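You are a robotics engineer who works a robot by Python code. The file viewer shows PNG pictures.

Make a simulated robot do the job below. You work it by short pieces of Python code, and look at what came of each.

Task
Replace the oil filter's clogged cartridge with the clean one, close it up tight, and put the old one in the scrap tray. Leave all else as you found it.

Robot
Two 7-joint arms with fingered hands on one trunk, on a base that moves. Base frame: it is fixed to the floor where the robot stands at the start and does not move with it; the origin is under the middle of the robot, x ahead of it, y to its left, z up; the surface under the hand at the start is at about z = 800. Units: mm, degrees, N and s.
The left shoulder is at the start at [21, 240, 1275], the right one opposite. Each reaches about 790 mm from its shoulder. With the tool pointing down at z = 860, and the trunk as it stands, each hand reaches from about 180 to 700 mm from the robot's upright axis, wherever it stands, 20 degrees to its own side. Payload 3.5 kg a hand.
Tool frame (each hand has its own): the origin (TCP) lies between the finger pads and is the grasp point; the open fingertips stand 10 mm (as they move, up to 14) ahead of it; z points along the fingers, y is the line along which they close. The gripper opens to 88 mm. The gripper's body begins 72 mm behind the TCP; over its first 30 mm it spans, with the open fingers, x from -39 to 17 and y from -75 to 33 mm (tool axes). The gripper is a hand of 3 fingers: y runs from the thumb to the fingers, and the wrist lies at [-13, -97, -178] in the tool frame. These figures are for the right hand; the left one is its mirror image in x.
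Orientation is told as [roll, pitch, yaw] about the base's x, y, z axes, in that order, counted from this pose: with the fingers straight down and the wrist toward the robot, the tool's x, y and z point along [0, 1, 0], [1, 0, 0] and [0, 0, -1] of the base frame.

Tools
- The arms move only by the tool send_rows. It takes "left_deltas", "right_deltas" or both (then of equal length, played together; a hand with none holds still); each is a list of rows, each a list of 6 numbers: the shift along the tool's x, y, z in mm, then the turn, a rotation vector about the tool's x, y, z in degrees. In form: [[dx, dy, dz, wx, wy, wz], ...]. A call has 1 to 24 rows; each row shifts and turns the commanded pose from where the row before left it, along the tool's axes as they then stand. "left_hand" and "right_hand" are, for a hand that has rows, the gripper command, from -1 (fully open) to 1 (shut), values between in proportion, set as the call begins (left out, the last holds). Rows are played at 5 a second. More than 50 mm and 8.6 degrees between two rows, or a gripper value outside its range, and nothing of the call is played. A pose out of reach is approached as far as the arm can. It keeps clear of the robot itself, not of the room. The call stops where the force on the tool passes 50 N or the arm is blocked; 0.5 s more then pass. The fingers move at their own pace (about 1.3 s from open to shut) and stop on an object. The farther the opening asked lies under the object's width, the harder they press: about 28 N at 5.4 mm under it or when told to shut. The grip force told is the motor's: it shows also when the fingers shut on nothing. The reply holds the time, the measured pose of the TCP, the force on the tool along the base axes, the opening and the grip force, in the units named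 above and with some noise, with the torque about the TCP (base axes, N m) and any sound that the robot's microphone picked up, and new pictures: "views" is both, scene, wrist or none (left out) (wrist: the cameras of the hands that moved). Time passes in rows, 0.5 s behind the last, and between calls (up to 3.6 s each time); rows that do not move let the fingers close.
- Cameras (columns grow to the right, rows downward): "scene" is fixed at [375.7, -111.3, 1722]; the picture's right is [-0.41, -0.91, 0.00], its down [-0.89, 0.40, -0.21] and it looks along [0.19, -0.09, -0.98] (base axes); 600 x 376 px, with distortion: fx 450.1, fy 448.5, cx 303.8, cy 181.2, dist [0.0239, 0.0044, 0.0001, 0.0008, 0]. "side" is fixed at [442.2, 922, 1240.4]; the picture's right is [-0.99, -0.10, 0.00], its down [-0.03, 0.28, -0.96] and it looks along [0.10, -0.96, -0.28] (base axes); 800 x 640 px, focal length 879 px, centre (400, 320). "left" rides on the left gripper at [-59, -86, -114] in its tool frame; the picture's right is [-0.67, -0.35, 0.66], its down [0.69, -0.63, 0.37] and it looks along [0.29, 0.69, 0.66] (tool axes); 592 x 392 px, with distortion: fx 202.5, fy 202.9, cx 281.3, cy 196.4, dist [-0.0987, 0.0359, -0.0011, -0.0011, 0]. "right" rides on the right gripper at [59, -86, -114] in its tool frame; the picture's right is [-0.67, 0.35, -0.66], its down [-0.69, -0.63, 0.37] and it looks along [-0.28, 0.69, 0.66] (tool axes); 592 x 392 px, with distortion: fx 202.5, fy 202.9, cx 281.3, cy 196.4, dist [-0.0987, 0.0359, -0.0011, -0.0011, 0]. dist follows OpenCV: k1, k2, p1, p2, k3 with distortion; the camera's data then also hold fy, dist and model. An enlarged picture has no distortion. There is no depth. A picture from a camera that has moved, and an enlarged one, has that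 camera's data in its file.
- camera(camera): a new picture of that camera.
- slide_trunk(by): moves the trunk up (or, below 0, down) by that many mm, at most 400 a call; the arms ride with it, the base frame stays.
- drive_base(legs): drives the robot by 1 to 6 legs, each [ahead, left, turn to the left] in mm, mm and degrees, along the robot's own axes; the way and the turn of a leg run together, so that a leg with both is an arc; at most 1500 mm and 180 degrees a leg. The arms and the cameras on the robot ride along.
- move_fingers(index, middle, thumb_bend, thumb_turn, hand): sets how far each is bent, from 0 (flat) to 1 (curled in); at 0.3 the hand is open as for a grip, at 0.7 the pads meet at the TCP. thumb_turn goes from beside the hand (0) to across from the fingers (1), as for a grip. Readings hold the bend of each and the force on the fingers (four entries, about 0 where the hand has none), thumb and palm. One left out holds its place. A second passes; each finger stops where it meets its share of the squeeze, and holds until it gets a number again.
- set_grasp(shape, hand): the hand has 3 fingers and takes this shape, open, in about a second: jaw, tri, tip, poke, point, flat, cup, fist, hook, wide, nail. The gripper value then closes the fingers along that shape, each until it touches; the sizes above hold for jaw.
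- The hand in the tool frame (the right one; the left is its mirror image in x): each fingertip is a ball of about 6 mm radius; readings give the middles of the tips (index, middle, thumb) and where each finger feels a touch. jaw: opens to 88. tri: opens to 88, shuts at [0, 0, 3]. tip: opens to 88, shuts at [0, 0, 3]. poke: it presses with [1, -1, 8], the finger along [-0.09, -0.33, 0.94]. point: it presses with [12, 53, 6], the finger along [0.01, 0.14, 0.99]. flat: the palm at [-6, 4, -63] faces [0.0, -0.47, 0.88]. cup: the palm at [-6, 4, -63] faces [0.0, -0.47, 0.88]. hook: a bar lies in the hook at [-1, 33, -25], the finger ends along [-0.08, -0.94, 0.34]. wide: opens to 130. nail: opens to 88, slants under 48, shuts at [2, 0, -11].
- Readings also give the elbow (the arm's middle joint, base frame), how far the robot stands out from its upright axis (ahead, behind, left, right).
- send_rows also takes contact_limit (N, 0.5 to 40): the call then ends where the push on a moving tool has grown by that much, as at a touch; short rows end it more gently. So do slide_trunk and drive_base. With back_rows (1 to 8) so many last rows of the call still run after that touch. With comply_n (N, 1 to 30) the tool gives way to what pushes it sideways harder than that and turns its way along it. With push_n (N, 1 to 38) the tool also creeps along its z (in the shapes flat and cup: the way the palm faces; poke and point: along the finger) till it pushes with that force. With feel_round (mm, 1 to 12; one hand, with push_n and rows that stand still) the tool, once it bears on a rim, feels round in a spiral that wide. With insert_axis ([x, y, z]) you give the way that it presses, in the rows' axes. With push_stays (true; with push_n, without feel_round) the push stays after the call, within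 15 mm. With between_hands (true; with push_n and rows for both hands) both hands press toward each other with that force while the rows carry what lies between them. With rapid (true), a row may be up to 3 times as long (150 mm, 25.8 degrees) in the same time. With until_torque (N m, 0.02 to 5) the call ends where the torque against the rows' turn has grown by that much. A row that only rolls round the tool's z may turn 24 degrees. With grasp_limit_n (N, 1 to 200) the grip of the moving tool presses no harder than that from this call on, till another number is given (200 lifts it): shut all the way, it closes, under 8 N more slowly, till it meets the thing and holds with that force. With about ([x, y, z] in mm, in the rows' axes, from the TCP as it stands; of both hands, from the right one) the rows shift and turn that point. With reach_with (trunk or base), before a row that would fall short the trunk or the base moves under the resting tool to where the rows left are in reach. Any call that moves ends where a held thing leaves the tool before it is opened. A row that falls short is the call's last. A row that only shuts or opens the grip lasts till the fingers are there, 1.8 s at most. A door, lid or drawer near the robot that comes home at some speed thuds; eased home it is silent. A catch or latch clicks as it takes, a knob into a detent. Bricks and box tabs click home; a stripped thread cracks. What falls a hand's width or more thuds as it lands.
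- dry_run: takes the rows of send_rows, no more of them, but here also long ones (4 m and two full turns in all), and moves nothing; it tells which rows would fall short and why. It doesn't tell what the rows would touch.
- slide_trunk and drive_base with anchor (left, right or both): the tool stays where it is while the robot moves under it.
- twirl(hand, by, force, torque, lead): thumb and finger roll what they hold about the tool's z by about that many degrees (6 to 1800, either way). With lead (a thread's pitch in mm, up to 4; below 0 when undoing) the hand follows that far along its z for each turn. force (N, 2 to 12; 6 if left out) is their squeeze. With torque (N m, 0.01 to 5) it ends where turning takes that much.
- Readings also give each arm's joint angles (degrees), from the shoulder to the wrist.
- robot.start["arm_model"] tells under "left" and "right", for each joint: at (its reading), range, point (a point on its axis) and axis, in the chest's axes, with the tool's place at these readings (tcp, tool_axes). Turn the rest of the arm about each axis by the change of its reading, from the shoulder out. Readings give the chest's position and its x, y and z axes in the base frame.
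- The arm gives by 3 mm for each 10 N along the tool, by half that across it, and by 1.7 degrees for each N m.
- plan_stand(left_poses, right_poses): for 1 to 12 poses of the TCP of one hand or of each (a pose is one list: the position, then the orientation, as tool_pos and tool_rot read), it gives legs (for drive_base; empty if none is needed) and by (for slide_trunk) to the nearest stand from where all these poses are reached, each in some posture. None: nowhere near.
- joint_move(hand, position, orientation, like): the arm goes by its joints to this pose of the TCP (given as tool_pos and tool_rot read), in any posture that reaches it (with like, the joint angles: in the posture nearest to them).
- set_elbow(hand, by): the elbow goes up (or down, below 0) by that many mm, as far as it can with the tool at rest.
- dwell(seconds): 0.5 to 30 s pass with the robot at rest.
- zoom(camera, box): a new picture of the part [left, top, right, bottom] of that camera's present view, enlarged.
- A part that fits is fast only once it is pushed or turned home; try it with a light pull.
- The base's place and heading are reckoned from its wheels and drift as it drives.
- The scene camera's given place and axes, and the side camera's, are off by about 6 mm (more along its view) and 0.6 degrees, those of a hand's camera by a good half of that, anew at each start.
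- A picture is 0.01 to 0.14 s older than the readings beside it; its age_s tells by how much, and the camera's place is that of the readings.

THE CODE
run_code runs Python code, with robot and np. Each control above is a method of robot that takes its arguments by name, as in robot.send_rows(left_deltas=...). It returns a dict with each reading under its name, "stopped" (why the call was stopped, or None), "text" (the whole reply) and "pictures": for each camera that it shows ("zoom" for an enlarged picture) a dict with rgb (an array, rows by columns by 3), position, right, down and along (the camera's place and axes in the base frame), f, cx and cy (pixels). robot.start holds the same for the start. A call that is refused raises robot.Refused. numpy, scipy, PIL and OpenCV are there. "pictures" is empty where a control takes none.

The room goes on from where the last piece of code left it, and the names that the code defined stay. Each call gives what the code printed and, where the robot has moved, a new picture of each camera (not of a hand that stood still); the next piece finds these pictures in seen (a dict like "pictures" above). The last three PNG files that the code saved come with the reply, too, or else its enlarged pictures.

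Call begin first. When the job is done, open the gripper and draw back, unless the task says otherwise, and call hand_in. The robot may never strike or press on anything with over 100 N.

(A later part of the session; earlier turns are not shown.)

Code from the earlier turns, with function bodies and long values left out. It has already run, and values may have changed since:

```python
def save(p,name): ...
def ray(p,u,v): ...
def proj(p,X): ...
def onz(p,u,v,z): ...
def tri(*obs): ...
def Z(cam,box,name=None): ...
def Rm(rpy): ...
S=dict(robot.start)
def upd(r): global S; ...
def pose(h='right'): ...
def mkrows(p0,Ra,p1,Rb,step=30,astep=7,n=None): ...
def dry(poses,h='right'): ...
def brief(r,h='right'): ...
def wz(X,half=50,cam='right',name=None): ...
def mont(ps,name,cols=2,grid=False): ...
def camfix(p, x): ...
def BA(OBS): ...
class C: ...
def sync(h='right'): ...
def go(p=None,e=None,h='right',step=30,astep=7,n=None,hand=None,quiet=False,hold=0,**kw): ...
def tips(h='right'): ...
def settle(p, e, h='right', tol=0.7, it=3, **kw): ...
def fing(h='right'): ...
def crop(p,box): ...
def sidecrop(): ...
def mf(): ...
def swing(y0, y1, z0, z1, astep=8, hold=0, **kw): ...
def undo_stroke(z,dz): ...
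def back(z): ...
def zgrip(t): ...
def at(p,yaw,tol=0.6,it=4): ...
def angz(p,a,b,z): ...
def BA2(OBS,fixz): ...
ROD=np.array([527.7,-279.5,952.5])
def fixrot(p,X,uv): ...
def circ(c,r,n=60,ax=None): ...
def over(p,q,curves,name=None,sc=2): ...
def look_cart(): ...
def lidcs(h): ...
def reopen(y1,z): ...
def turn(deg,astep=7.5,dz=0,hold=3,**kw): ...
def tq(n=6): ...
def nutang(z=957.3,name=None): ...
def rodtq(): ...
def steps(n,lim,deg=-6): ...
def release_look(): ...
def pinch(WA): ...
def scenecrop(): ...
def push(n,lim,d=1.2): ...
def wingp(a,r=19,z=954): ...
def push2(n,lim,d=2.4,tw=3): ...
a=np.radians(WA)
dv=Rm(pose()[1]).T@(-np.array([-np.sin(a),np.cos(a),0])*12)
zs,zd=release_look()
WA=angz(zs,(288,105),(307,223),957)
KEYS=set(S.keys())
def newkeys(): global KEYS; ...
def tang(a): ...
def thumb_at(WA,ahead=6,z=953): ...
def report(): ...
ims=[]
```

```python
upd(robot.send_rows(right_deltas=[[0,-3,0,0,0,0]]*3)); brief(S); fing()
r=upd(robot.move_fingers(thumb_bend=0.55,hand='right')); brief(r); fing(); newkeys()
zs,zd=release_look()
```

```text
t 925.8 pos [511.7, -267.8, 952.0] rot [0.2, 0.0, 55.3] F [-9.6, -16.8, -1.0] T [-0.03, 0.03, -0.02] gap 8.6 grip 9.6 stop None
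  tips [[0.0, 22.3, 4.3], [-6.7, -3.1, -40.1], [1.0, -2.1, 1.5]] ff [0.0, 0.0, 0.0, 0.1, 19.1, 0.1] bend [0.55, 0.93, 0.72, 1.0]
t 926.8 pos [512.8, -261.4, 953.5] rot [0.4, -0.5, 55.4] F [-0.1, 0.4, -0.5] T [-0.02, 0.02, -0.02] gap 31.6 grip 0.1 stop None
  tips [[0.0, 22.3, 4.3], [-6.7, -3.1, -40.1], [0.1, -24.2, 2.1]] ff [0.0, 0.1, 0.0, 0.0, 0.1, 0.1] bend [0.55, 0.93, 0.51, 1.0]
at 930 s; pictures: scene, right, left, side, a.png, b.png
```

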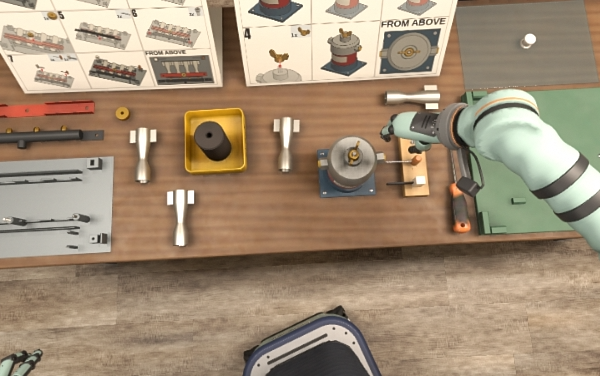

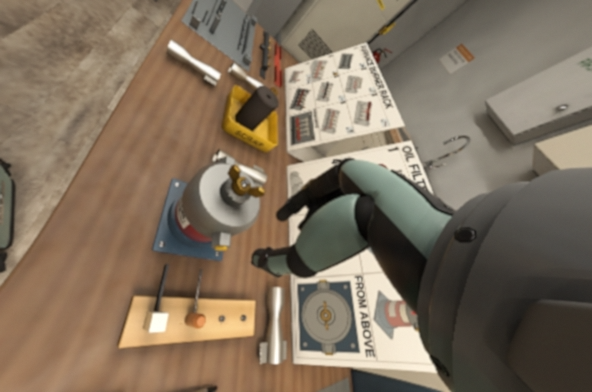

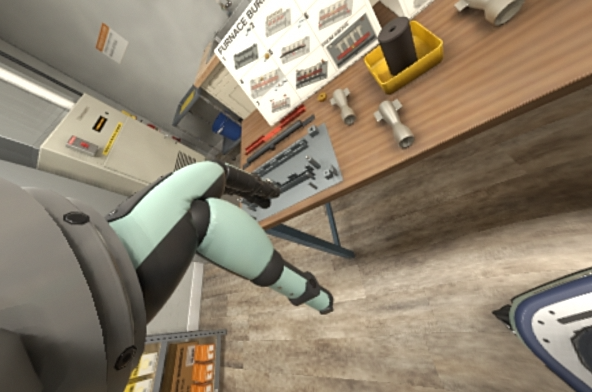

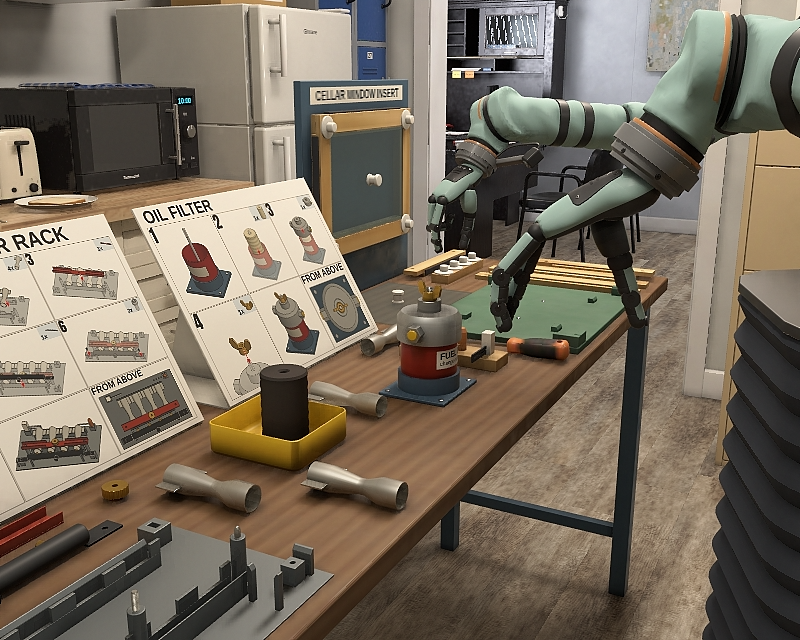

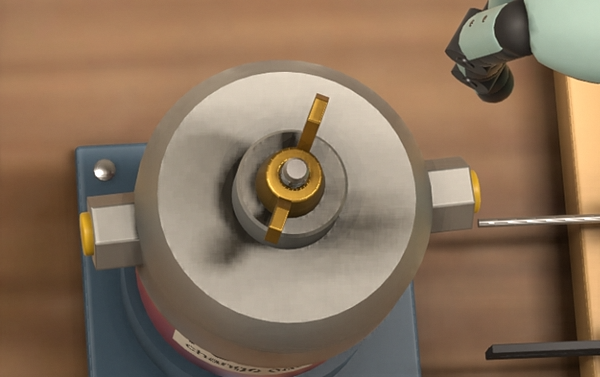

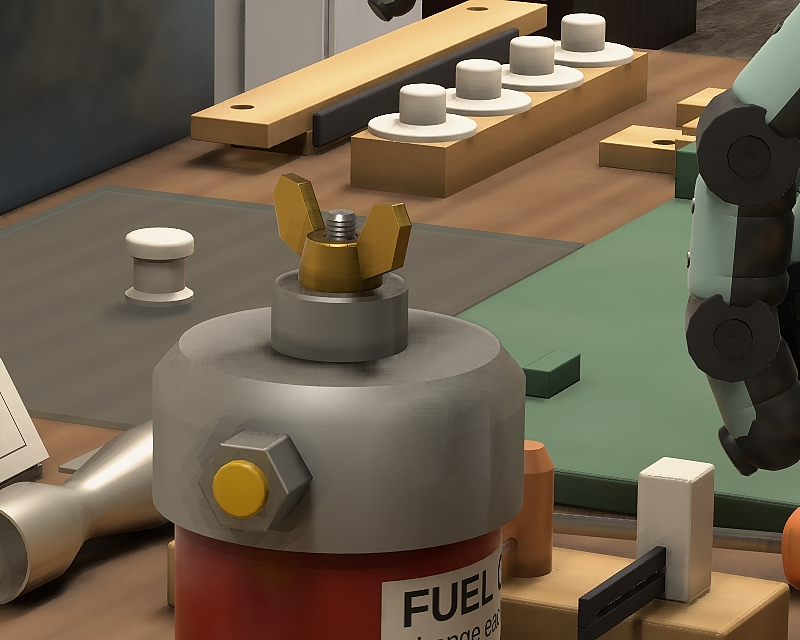

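```python
WA=angz(zs,(318,108),(276,224),957); print(WA)
def wingp(a,r=17.5,z=954): return np.r_[ROD[:2]-r*np.array([np.cos(np.radians(a)),np.sin(np.radians(a))]),z]
thumb_at(WA,ahead=6,z=953); fing()
ims=[sidecrop()[60:260,20:260]]
for b in [0.68,0.8]:
    r=upd(robot.move_fingers(thumb_bend=b,hand='right')); report()
for k in range(12):
    r=upd(robot.send_rows(right_deltas=[[0,2/3,0,0,0,0.3]]*3)); st=r['stopped']
    t=report()
    rr=np.linalg.norm(tips()[2][:2]-ROD[:2])
    if st or t>0.69 or rr>23 or abs(S['right_fingertips'][2][0])>5: print(st); break
sync()
mont(ims,'a.png',cols=5); w=wz(pose()[0],name='b.png')
```

```text
-44.836083950475626
at [ 519.9 -264.1  970.1] [-0.1 -0.6 42.1]
t 935.8 pos [519.5, -261.8, 951.2] rot [-0.1, -0.5, 42.1] F [-0.1, 0.7, 0.5] T [-0.02, -0.04, 0.0] gap 28.3 grip 0.1 stop None
at [ 518.8 -263.3  952.7] [-0.2  0.3 42.1]
  tips [[0.0, 22.3, 4.3], [-6.7, -3.1, -40.1], [0.7, -21.9, 3.0]] ff [0.0, 0.1, 0.0, 0.1, 0.0, 0.0] bend [0.55, 0.93, 0.57, 1.0]
  torque 0.174 (by thumb lever 0.146) [-9.36 -4.79 -0.74] [ 517.9 -265.9  951.9] thumb [-0.9, -6.9, 1.6] [ 513.37 -271.2   950.36] r 16.6 [0.0, 0.1, 0.0, 0.0, 11.1, 0.1] [0.55, 0.93, 0.69, 1.0]
  torque 0.271 (by thumb lever 0.276) [-12.36  -9.56  -1.3 ] [ 514.5 -268.6  951.3] thumb [1.3, -4.7, 0.7] [ 510.13 -270.79  950.64] r 19.6 [0.0, 0.0, 0.0, 0.0, 15.5, 0.0] [0.55, 0.93, 0.66, 1.0]
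  torque 0.317 (by thumb lever 0.316) [-13.45 -10.98  -0.46] [ 514.6 -268.1  951.3] thumb [1.3, -4.7, 0.7] [ 510.22 -270.24  950.63] r 19.8 [0.0, 0.0, 0.0, 0.0, 17.7, 0.1] [0.55, 0.93, 0.67, 1.0]
  torque 0.343 (by thumb lever 0.353) [-15.78 -12.32  -0.46] [ 518.1 -264.6  952.2] thumb [0.3, -7.9, 2.3] [ 511.87 -269.5   950.  ] r 18.7 [0.0, 0.1, 0.0, 0.0, 19.8, 0.0] [0.55, 0.93, 0.67, 1.0]
  torque 0.361 (by thumb lever 0.354) [-16.3  -13.09  -0.95] [ 519.6 -264.5  951.4] thumb [0.3, -9.6, 3.4] [ 511.99 -270.41  948.08] r 18.1 [0.1, 0.1, 0.0, 0.0, 20.8, 0.0] [0.55, 0.93, 0.67, 1.0]
  torque 0.400 (by thumb lever 0.381) [-17.06 -14.08   0.64] [ 518.9 -263.3  952.5] thumb [-1.1, -10.7, 2.5] [ 511.17 -270.81  950.11] r 18.7 [0.0, 0.1, 0.0, 0.1, 21.6, 0.0] [0.55, 0.93, 0.67, 1.0]
  torque 0.411 (by thumb lever 0.392) [-18.19 -14.22   0.29] [ 521.3 -261.9  953. ] thumb [-0.9, -13.1, 2.9] [ 511.49 -270.65  950.17] r 18.5 [0.0, 0.0, 0.1, 0.1, 22.8, 0.0] [0.55, 0.93, 0.67, 1.0]
  torque 0.421 (by thumb lever 0.407) [-19.01 -14.8    3.22] [ 522.1 -261.7  952.5] thumb [-0.9, -13.6, 3.7] [ 511.7  -270.56  948.93] r 18.3 [0.1, 0.0, 0.0, 0.0, 24.0, 0.0] [0.55, 0.93, 0.66, 1.0]
  torque 0.401 (by thumb lever 0.403) [-20.11 -15.     3.23] [ 523.1 -262.   951.9] thumb [-0.9, -14.8, 3.6] [ 511.64 -271.46  948.43] r 18.0 [0.0, 0.0, 0.0, 0.1, 24.7, 0.1] [0.55, 0.93, 0.66, 1.0]
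  torque 0.488 (by thumb lever 0.444) [-20.34 -14.99   2.27] [ 523.6 -259.5  953.9] thumb [-1.3, -15.5, 4.1] [ 511.63 -269.51  949.97] r 18.9 [0.0, 0.0, 0.0, 0.0, 25.1, 0.1] [0.55, 0.93, 0.66, 1.0]
  torque 0.471 (by thumb lever 0.420) [-21.23 -16.11   2.29] [ 525.3 -259.6  952.7] thumb [-2.6, -17.8, 3.8] [ 511.9  -271.68  949.16] r 17.6 [0.1, 0.1, 0.1, 0.0, 26.4, 0.0] [0.55, 0.93, 0.66, 1.0]
  torque 0.471 (by thumb lever 0.478) [-22.8  -16.36   3.98] [ 526.5 -257.5  951.9] thumb [-2.5, -20.2, 3.8] [ 510.88 -270.62  948.37] r 19.0 [0.1, 0.0, 0.0, 0.0, 28.0, 0.0] [0.55, 0.93, 0.66, 1.0]
  torque 0.503 (by thumb lever 0.489) [-23.1  -17.01   3.73] [ 527.8 -255.5  952.1] thumb [-3.6, -20.6, 4.1] [ 512.33 -269.65  948.31] r 18.3 [0.0, 0.0, 0.0, 0.1, 28.7, 0.1] [0.55, 0.93, 0.66, 1.0]
  torque 0.496 (by thumb lever 0.496) [-23.95 -17.62   4.24] [ 530.7 -254.9  954. ] thumb [-3.3, -22.8, 4.2] [ 512.94 -269.66  950.12] r 17.7 [0.1, 0.0, 0.0, 0.0, 29.9, 0.0] [0.55, 0.93, 0.66, 1.0]
at 962 s; pictures: scene, right, left, side, a.png, b.png
```

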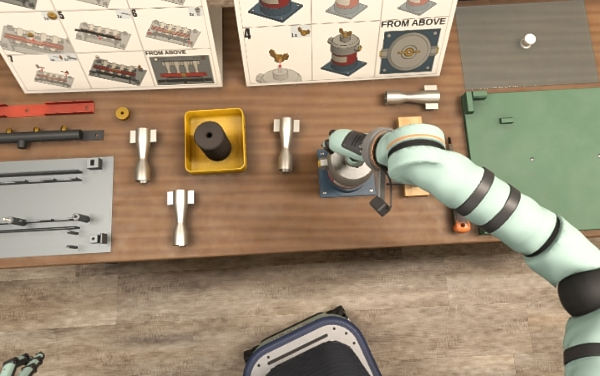

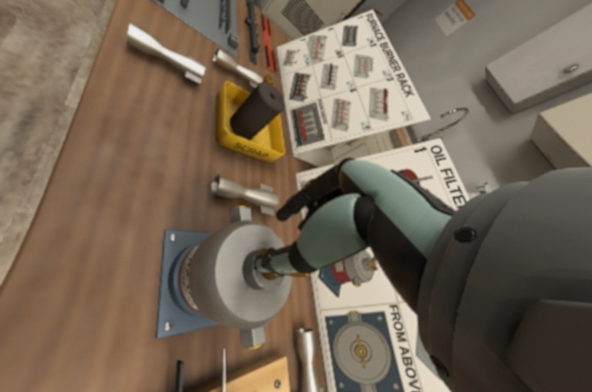

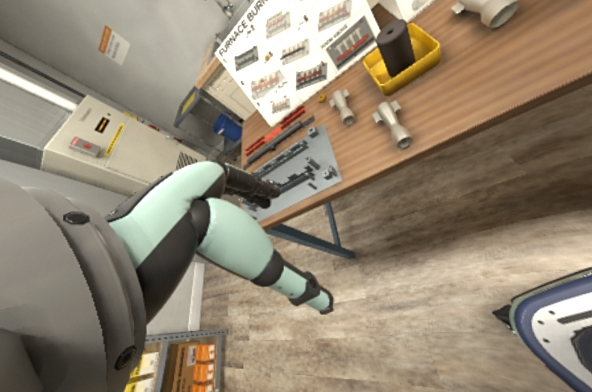

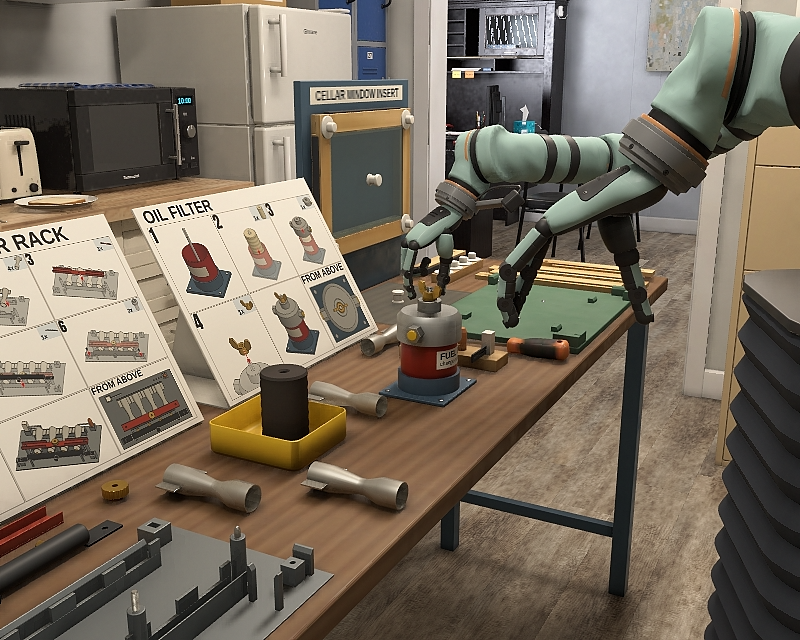

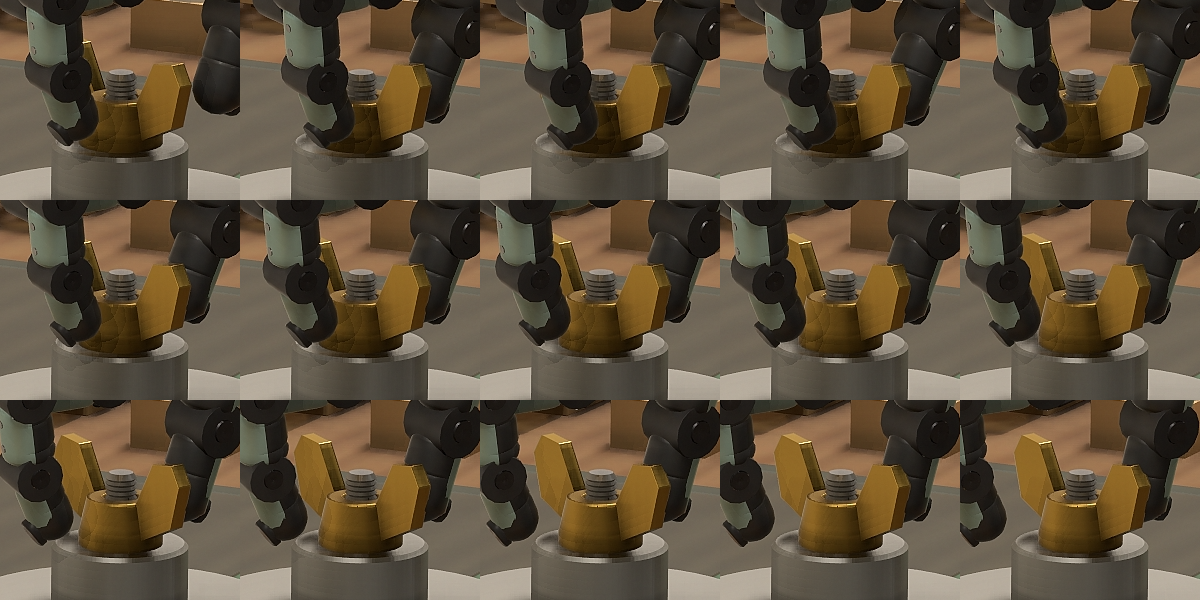

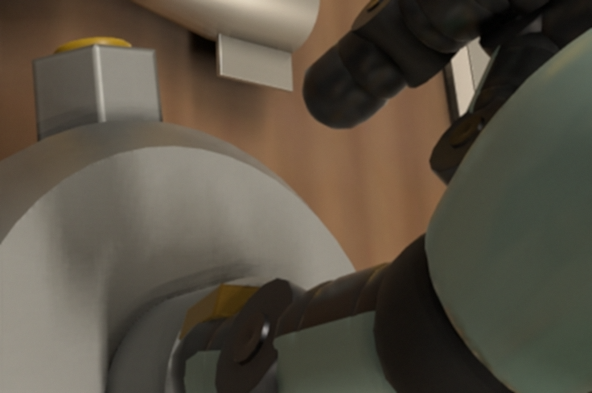

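```python
def ease():
    upd(robot.send_rows(right_deltas=[[0,-4,0,0,0,0]]*5)); brief(S)
    r=upd(robot.move_fingers(thumb_bend=0.55,hand='right')); brief(r); newkeys()
ease()
sync(); go(hand=0.3,hold=3,quiet=True); sync(); p,e=pose(); go(np.r_[p[:2],985],step=8,quiet=True)
def wingp(a,r=20,z=954): return np.r_[ROD[:2]-r*np.array([np.cos(np.radians(a)),np.sin(np.radians(a))]),z]
thumb_at(WA,ahead=4,z=954); fing()
ims=[sidecrop()[60:260,20:260]]
for b in [0.68,0.74,0.82]:
    r=upd(robot.move_fingers(thumb_bend=b,hand='right')); report()
for k in range(11):
    r=upd(robot.send_rows(right_deltas=[[0,2.5/3,0,0,0,0.3]]*3)); st=r['stopped']
    t=report()
    rr=np.linalg.norm(tips()[2][:2]-ROD[:2])
    if st or t>0.68 or rr>24 or abs(S['right_fingertips'][2][0])>6: print(st); break
sync()
mont(ims,'a.png',cols=5); w=wz(pose()[0],name='b.png')
```

```text
t 963.3 pos [517.9, -263.1, 952.0] rot [-0.4, 0.5, 31.3] F [-12.8, -11.5, 0.3] T [0.0, 0.04, 0.01] gap 16.8 grip 8.8 stop None
t 964.6 pos [522.3, -256.8, 952.5] rot [-0.3, 0.3, 31.2] F [0.5, 0.4, 0.1] T [-0.02, 0.0, 0.0] gap 30.4 grip 0.1 stop None
at [ 516.1 -262.4  969.5] [ 0.6  0.4 41.9]
t 972.4 pos [517.1, -263.1, 954.0] rot [0.6, 0.4, 41.9] F [-0.5, 0.1, 0.0] T [0.03, -0.01, 0.06] gap 29.3 grip 0.2 stop None
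at [ 516.4 -262.9  954.7] [-0.2  0.1 42.1]
  tips [[0.0, 22.3, 4.3], [-6.7, -3.1, -40.1], [-0.3, -23.2, 3.2]] ff [0.0, 0.0, 0.1, 0.0, 0.0, 0.0] bend [0.55, 0.93, 0.56, 1.0]
  torque 0.141 (by thumb lever 0.096) [-5.27 -2.49 -0.21] [ 514.6 -262.7  954.5] thumb [-1.8, -9.2, 2.3] [ 508.98 -270.21  952.24] r 20.9 [0.0, 0.1, 0.1, 0.0, 3.4, 0.0] [0.55, 0.93, 0.67, 1.0]
  torque 0.190 (by thumb lever 0.151) [-6.63 -5.8   0.59] [ 514.5 -265.4  952.4] thumb [-2.1, -6.5, 2.0] [ 511.08 -271.32  950.42] r 18.5 [0.0, 0.1, 0.1, 0.0, 8.8, 0.2] [0.55, 0.93, 0.68, 1.0]
  torque 0.243 (by thumb lever 0.221) [-7.16 -9.31  0.48] [ 514.6 -266.8  954.6] thumb [-0.1, -4.2, 0.4] [ 511.55 -269.69  954.21] r 18.9 [0.0, 0.0, 0.0, 0.1, 11.7, 0.0] [0.55, 0.93, 0.74, 1.0]
  torque 0.232 (by thumb lever 0.270) [ -9.75 -11.14   1.14] [ 515.2 -266.9  954. ] thumb [-0.1, -4.9, 0.8] [ 511.6  -270.23  953.2 ] r 18.6 [0.0, 0.0, 0.1, 0.1, 14.6, 0.1] [0.55, 0.93, 0.66, 1.0]
  torque 0.309 (by thumb lever 0.312) [-10.86 -11.98   1.9 ] [ 516.3 -265.5  954.1] thumb [0.5, -7.5, 1.7] [ 510.26 -269.99  952.44] r 19.9 [0.1, 0.0, 0.0, 0.0, 16.3, 0.0] [0.55, 0.93, 0.68, 1.0]
  torque 0.367 (by thumb lever 0.329) [-11.61 -12.7    1.77] [ 517.4 -264.3  955.6] thumb [0.0, -8.9, 2.0] [ 510.53 -269.96  953.62] r 19.6 [0.0, 0.1, 0.0, 0.0, 17.1, 0.0] [0.55, 0.93, 0.68, 1.0]
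  torque 0.324 (by thumb lever 0.321) [-12.43 -13.45   3.21] [ 518.1 -263.8  954.7] thumb [-1.6, -9.7, 3.4] [ 511.53 -271.15  951.38] r 18.2 [0.0, 0.0, 0.0, 0.1, 18.4, 0.0] [0.55, 0.93, 0.67, 1.0]
  torque 0.331 (by thumb lever 0.370) [-13.68 -14.23   2.12] [ 521.1 -260.7  954.4] thumb [-0.8, -11.9, 3.4] [ 512.18 -268.62  951.02] r 19.0 [0.0, 0.0, 0.0, 0.1, 19.7, 0.0] [0.55, 0.93, 0.67, 1.0]
  torque 0.395 (by thumb lever 0.392) [-15.93 -15.22   5.8 ] [ 522.8 -260.   955.4] thumb [-1.5, -14.7, 3.7] [ 511.89 -270.    951.8 ] r 18.4 [0.0, 0.0, 0.1, 0.0, 21.9, 0.0] [0.55, 0.93, 0.66, 1.0]
  torque 0.426 (by thumb lever 0.421) [-16.84 -16.08   5.39] [ 523.4 -258.9  955.4] thumb [-2.1, -17.6, 4.1] [ 510.43 -271.01  951.37] r 19.2 [0.0, 0.1, 0.0, 0.0, 23.0, 0.1] [0.55, 0.93, 0.66, 1.0]
  torque 0.458 (by thumb lever 0.428) [-17.4  -15.84   5.15] [ 524.3 -258.6  956.1] thumb [-1.8, -17.8, 4.2] [ 510.74 -270.33  952.07] r 19.3 [0.0, 0.1, 0.1, 0.1, 23.6, 0.0] [0.55, 0.93, 0.66, 1.0]
  torque 0.464 (by thumb lever 0.432) [-18.55 -16.13   5.55] [ 526.8 -257.4  956. ] thumb [-2.2, -20.3, 3.7] [ 511.16 -270.59  952.52] r 18.8 [0.1, 0.0, 0.0, 0.0, 24.8, 0.1] [0.55, 0.93, 0.66, 1.0]
  torque 0.441 (by thumb lever 0.443) [-18.95 -16.17   4.85] [ 527.2 -257.7  956.3] thumb [-1.6, -20.3, 4.0] [ 511.12 -270.25  952.49] r 19.0 [0.0, 0.0, 0.1, 0.0, 25.3, 0.0] [0.55, 0.93, 0.66, 1.0]
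  torque 0.488 (by thumb lever 0.483) [-20.32 -17.53   6.76] [ 529.3 -253.6  957.1] thumb [-4.0, -22.9, 3.8] [ 512.06 -269.24  953.47] r 18.7 [0.0, 0.0, 0.0, 0.1, 26.9, 0.0] [0.55, 0.93, 0.66, 1.0]
at 997 s; pictures: scene, side, a.png, b.png
```

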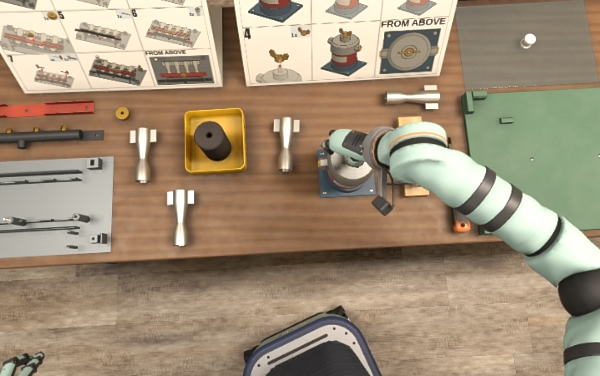

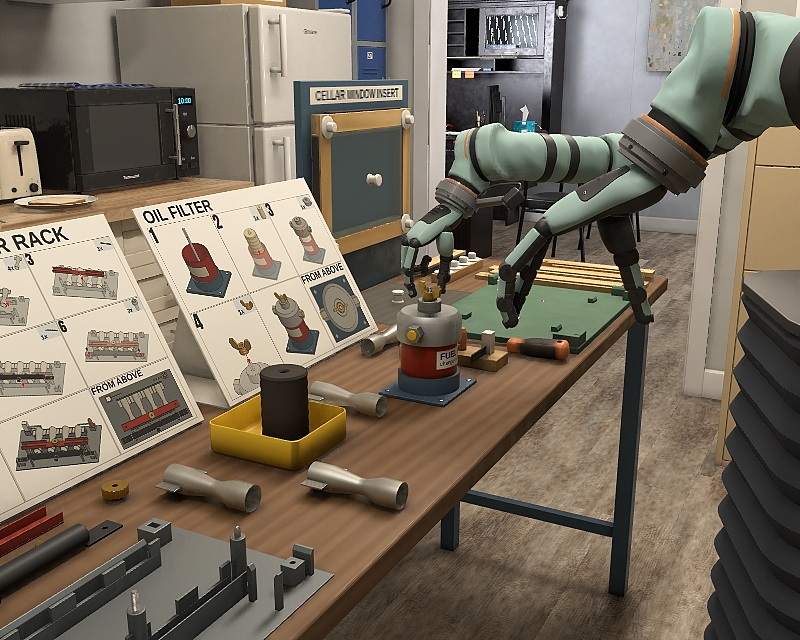

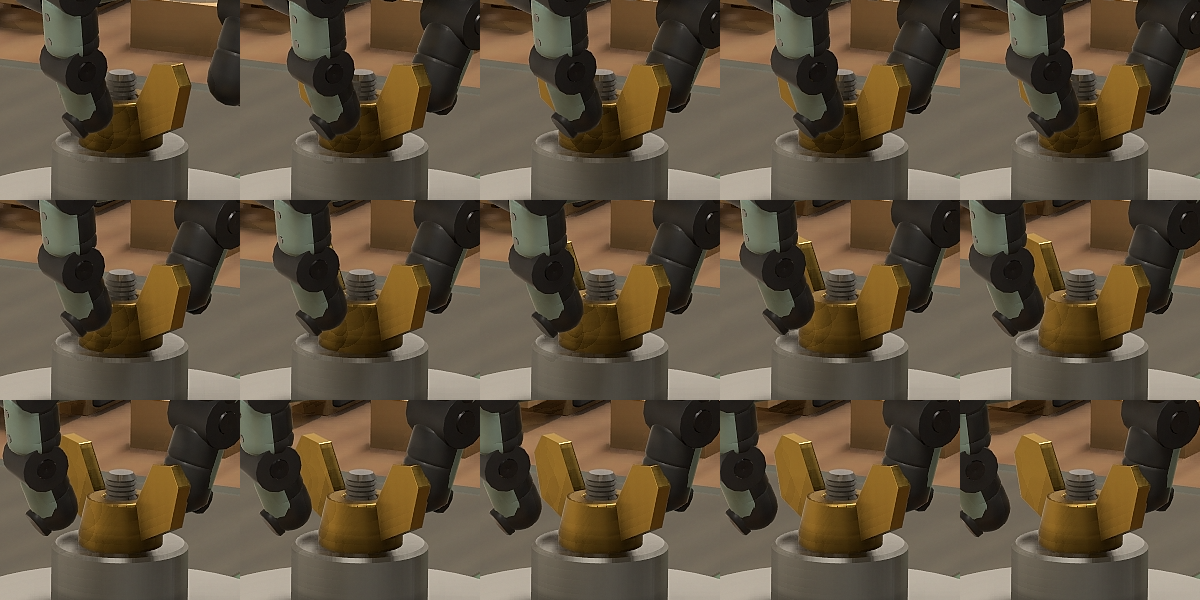

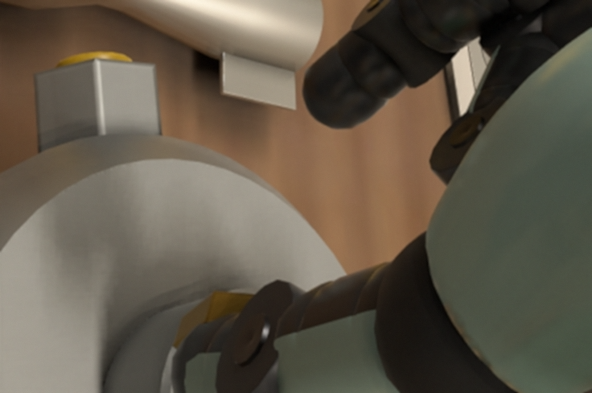

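```python
ease()
sync(); go(hand=0.3,hold=3,quiet=True); sync(); p,e=pose(); go(np.r_[p[:2],1000],step=8,quiet=True)
r=upd(robot.set_grasp(shape='poke',hand='right')); sync(); fing()
PT_=np.array([1,-1,8.]); FD=np.array([-0.09,-0.33,0.94]); FD/=np.linalg.norm(FD)
def pokepose(a,gap,r=20,z=951,back=45):
    # far wing at angle a; push direction = clockwise tangent
    u=np.array([np.cos(np.radians(a)),np.sin(np.radians(a)),0]); d=np.array([u[1],-u[0],0])
    R=Rm([0,back,0]); f=R@FD
    yaw=np.degrees(np.arctan2(d[1],d[0])-np.arctan2(f[1],f[0])); yaw=(yaw+180)%360-180
    e=[0,back,yaw]; R=Rm(e)
    ball=np.r_[ROD[:2],z]+u*r-d*(2+6+gap)
    return ball-R@(PT_-6*FD),e,R@FD
for a in [-45,-80]:
    p1,e1,f1=pokepose(a,10); print(p1,e1,f1)
p1,e1,f1=pokepose(-45,12); p2,e2,_=pokepose(-80,-8)
print(dry([(p1+[0,0,50],e1),(p1,e1),(p2,e2)]))
zd=Z('side',[350,150,550,310],'a.png')
```

```text
t 998.4 pos [516.8, -263.2, 953.9] rot [0.1, 0.0, 32.4] F [-10.0, -11.2, 2.1] T [-0.07, 0.04, -0.01] gap 16.4 grip 7.1 stop None
t 1000.1 pos [519.4, -257.7, 955.1] rot [0.3, -0.1, 32.4] F [-0.5, 0.2, 0.2] T [-0.03, -0.03, -0.01] gap 30.1 grip 0.0 stop None
  tips [[1.6, 3.1, 3.1], [-8.1, -2.3, -34.3], [11.0, 2.0, -32.9]] ff [0.1, 0.0, 0.0, 0.0, 0.1, 0.0] bend [0.68, 0.9, 1.0, 0.9]
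[ 556.3  -281.49  953.36] [0, 45, np.float64(39.27693487823677)] [-0.64 -0.64 -0.43]
[ 549.99 -297.53  953.36] [0, 45, np.float64(4.276934878236773)] [-0.89 -0.16 -0.43]
every row is in reach
right fingertips at the last pose, as now bent (base frame): [[533.0, -298.0, 950.0], [557.0, -306.0, 980.0], [557.0, -287.0, 976.0]]
at 1004 s; pictures: scene, right, left, side, a.png
```

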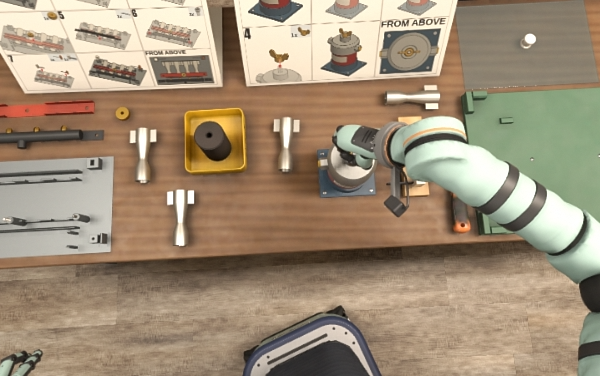

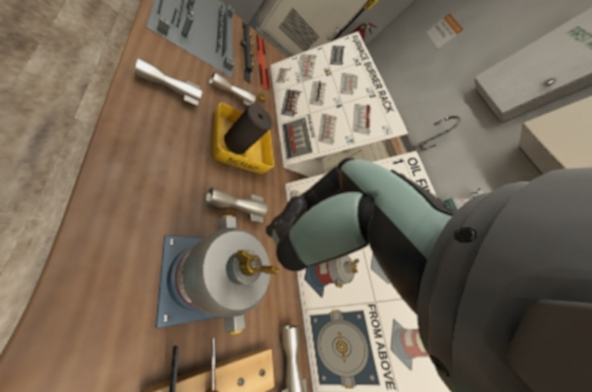

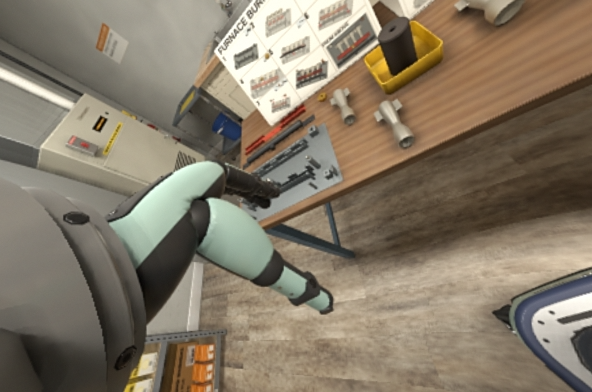

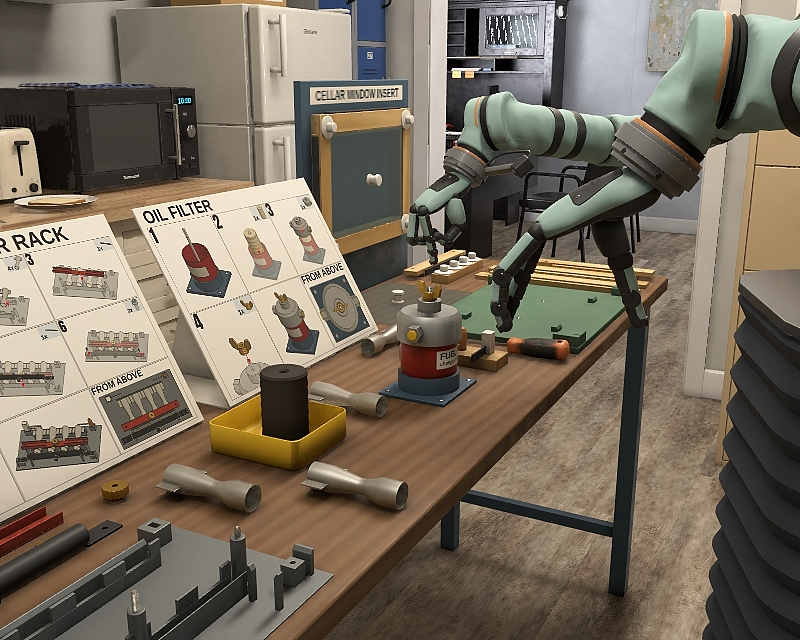

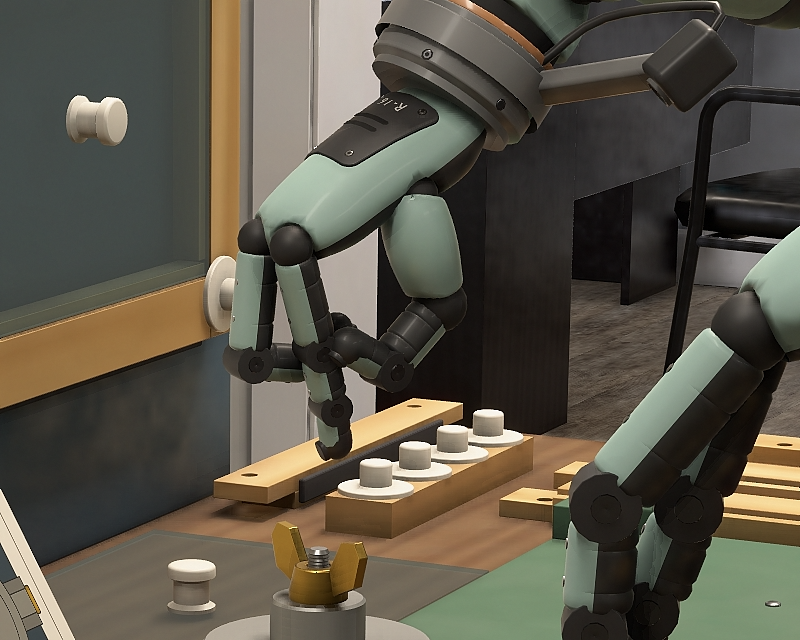

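```python
p1,e1,f1=pokepose(-46,10,r=19.5,z=952)
go(p1+[0,0,55],e1,step=15,astep=5)
go(p1+[0,0,18],e1,step=6,contact_limit=3)
at(p1+[0,0,16],e1,tol=1.2,it=2)
go(p1,e1,step=3,contact_limit=3)
at(p1,e1,tol=1.0,it=4); print(tips()[0],S['right_fingertips'])
zd=Z('side',[360,230,500,342],'a.png'); w=wz([535,-287,950],name='b.png'); zs=Z('scene',[305,125,405,188],'c.png')
```

```text
t 1006.9 pos [558.1, -281.0, 1008.9] rot [-0.2, 45.2, 38.0] F [-0.4, -0.6, 0.8] T [0.05, -0.02, -0.01] gap 0.1 grip 0.0 stop None
t 1009.3 pos [557.2, -280.9, 974.8] rot [-0.3, 45.2, 38.0] F [-0.4, 0.7, 0.3] T [0.0, -0.01, 0.0] gap 0.1 grip 0.0 stop None
at [ 555.1 -281.2  970.9] [ 0.  44.8 38.1]
t 1012.4 pos [557.2, -280.5, 954.2] rot [-0.2, 45.4, 38.4] F [0.0, 0.0, 0.3] T [0.0, -0.03, 0.0] gap 0.1 grip 0.0 stop None
at [ 556.4 -281.   953.2] [ 0.2 45.1 38.2]
[ 553.45 -280.9   952.5 ] [[1.9, -1.1, 2.1], [-8.1, -3.0, -39.6], [5.6, -3.2, -33.8]]
at 1016 s; pictures: scene, right, side, a.png, b.png, c.png
```

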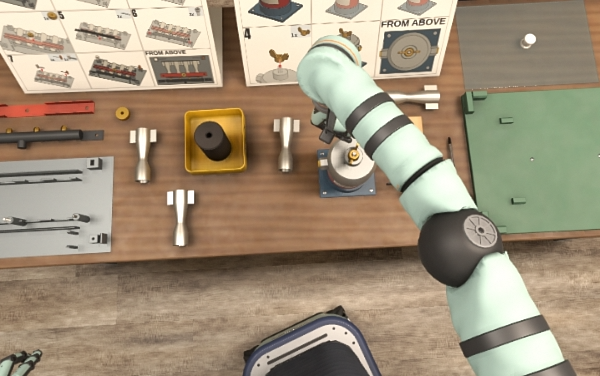

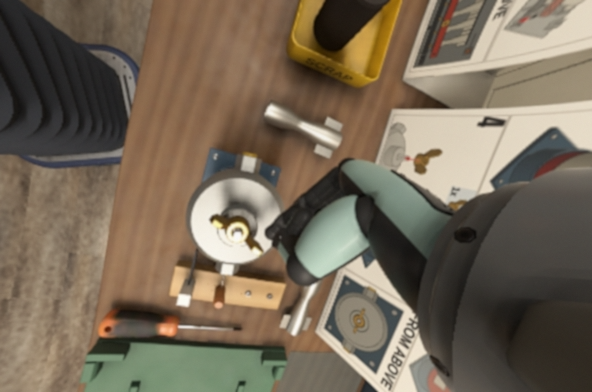

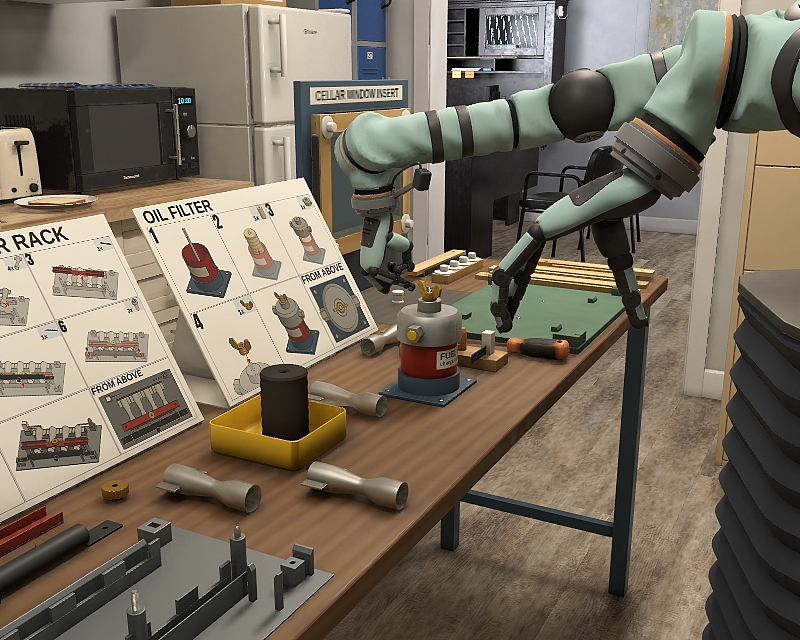

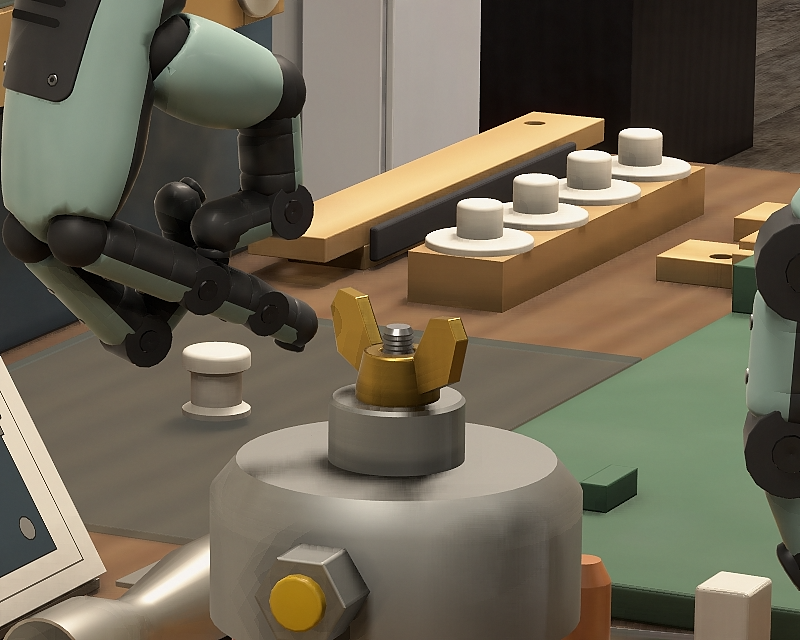

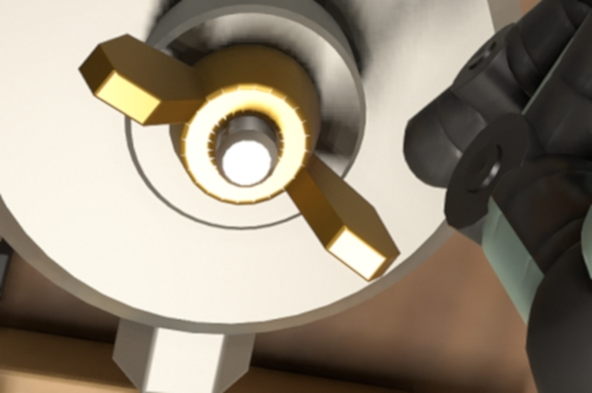

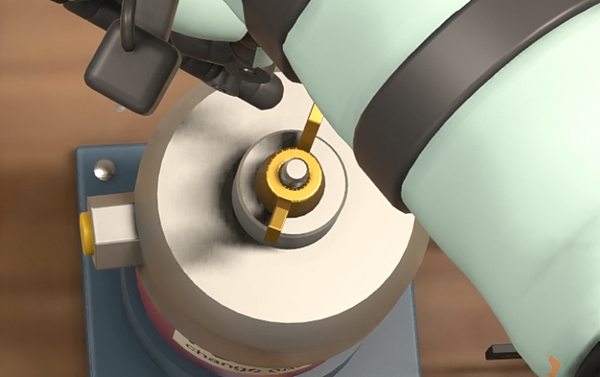

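```python
d=np.array([np.sin(np.radians(-45)),-np.cos(np.radians(-45)),0]); u=np.array([np.cos(np.radians(-45)),np.sin(np.radians(-45)),0])
sync(); r=go(pose()[0]+d*14+u*1.0,step=1.5,contact_limit=2)
ims=[]
def rep2():
    t,t2,f,rr=rodtq(); newkeys()
    tp=tips()[0]; dd=(tp[:2]-ROD[:2])
    tl=(dd[0]*f[1]-dd[1]*f[0])/1000
    print('  torque %.3f (lever %.3f)'%(t,tl),f,'|F| %.1f'%np.linalg.norm(f),'tip',S['right_fingertips'][0],tp,'r %.1f'%np.linalg.norm(dd),S['right_finger forces'])
    ims.append(np.hstack([scenecrop(),sidecrop()[60:260,20:260]])); return (t+tl)/2,np.linalg.norm(f),tp
rep2()
for k in range(8):
    r=upd(robot.send_rows(right_deltas=[[float(x) for x in FD*2/3]+[0,0,0]]*3)); st=r['stopped']
    t,F,tp=rep2()
    if st or t>0.6 or F>40 or abs(tp[2]-951)>4.5: print(st); break
sync(); mont(ims,'a.png',cols=3); w=wz([535,-287,950],name='b.png')
```

```text
t 1018.5 pos [548.9, -290.0, 952.5] rot [0.2, 45.1, 38.2] F [0.6, 2.1, 0.6] T [-0.01, 0.0, -0.05] gap 0.1 grip 0.0 stop stopped in row 10 (right hand): the force on the tool changed by as much as was asked; the commanded pose now lies on the row's line, as far along as the tool got
NEW: stopped in row 10 (right hand) the force on the tool changed by as much as was asked; the commanded pose now lies on the row's line, as far along as the tool got
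  torque 0.006 (lever 0.015) [0.37 0.56 0.  ] |F| 0.7 tip [1.8, 0.2, 2.5] [ 546.5  -290.38  952.9 ] r 21.7 [0.5, 0.2, 0.0, 0.1, 0.1, 0.1]
  torque 0.106 (lever 0.082) [ 3.06  2.4  -1.25] |F| 4.1 tip [0.8, 1.6, 3.5] [ 547.24 -291.1   949.1 ] r 22.7 [3.8, 0.0, 0.0, 0.0, 0.0, 0.1]
  torque 0.163 (lever 0.151) [ 6.72  4.8  -1.09] |F| 8.3 tip [1.5, -0.4, 3.2] [ 544.27 -290.19  951.02] r 19.7 [8.5, 0.0, 0.1, 0.1, 0.1, 0.0]
  torque 0.179 (lever 0.195) [9.25 5.98 0.48] |F| 11.0 tip [1.5, -0.4, 3.2] [ 543.87 -290.09  950.62] r 19.3 [10.5, 0.1, 0.1, 0.0, 0.0, 0.0]
  torque 0.240 (lever 0.262) [11.32  8.08  1.66] |F| 14.0 tip [2.1, -0.3, 2.1] [ 544.57 -290.59  950.23] r 20.2 [13.7, 0.0, 0.1, 0.1, 0.0, 0.1]
  torque 0.266 (lever 0.268) [11.14  8.91  5.37] |F| 15.2 tip [1.2, 1.5, 3.1] [ 544.37 -290.25  948.65] r 19.8 [13.7, 0.1, 0.1, 0.1, 0.1, 0.0]
  torque 0.337 (lever 0.332) [12.25 10.54  8.76] |F| 18.4 tip [0.9, 3.2, 2.4] [ 546.19 -290.73  947.64] r 21.6 [16.3, 0.0, 0.0, 0.1, 0.0, 0.1]
  torque 0.379 (lever 0.415) [16.07 13.34  9.35] |F| 22.9 tip [0.7, 3.9, 3.7] [ 545.49 -290.54  947.23] r 20.9 [21.2, 0.1, 0.0, 0.0, 0.1, 0.0]
  torque 0.469 (lever 0.464) [17.65 14.93  8.61] |F| 24.7 tip [0.6, 3.2, 3.1] [ 545.5  -290.76  948.05] r 21.1 [23.1, 0.0, 0.0, 0.0, 0.1, 0.0]
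at 1035 s; pictures: scene, right, side, a.png, b.png
```

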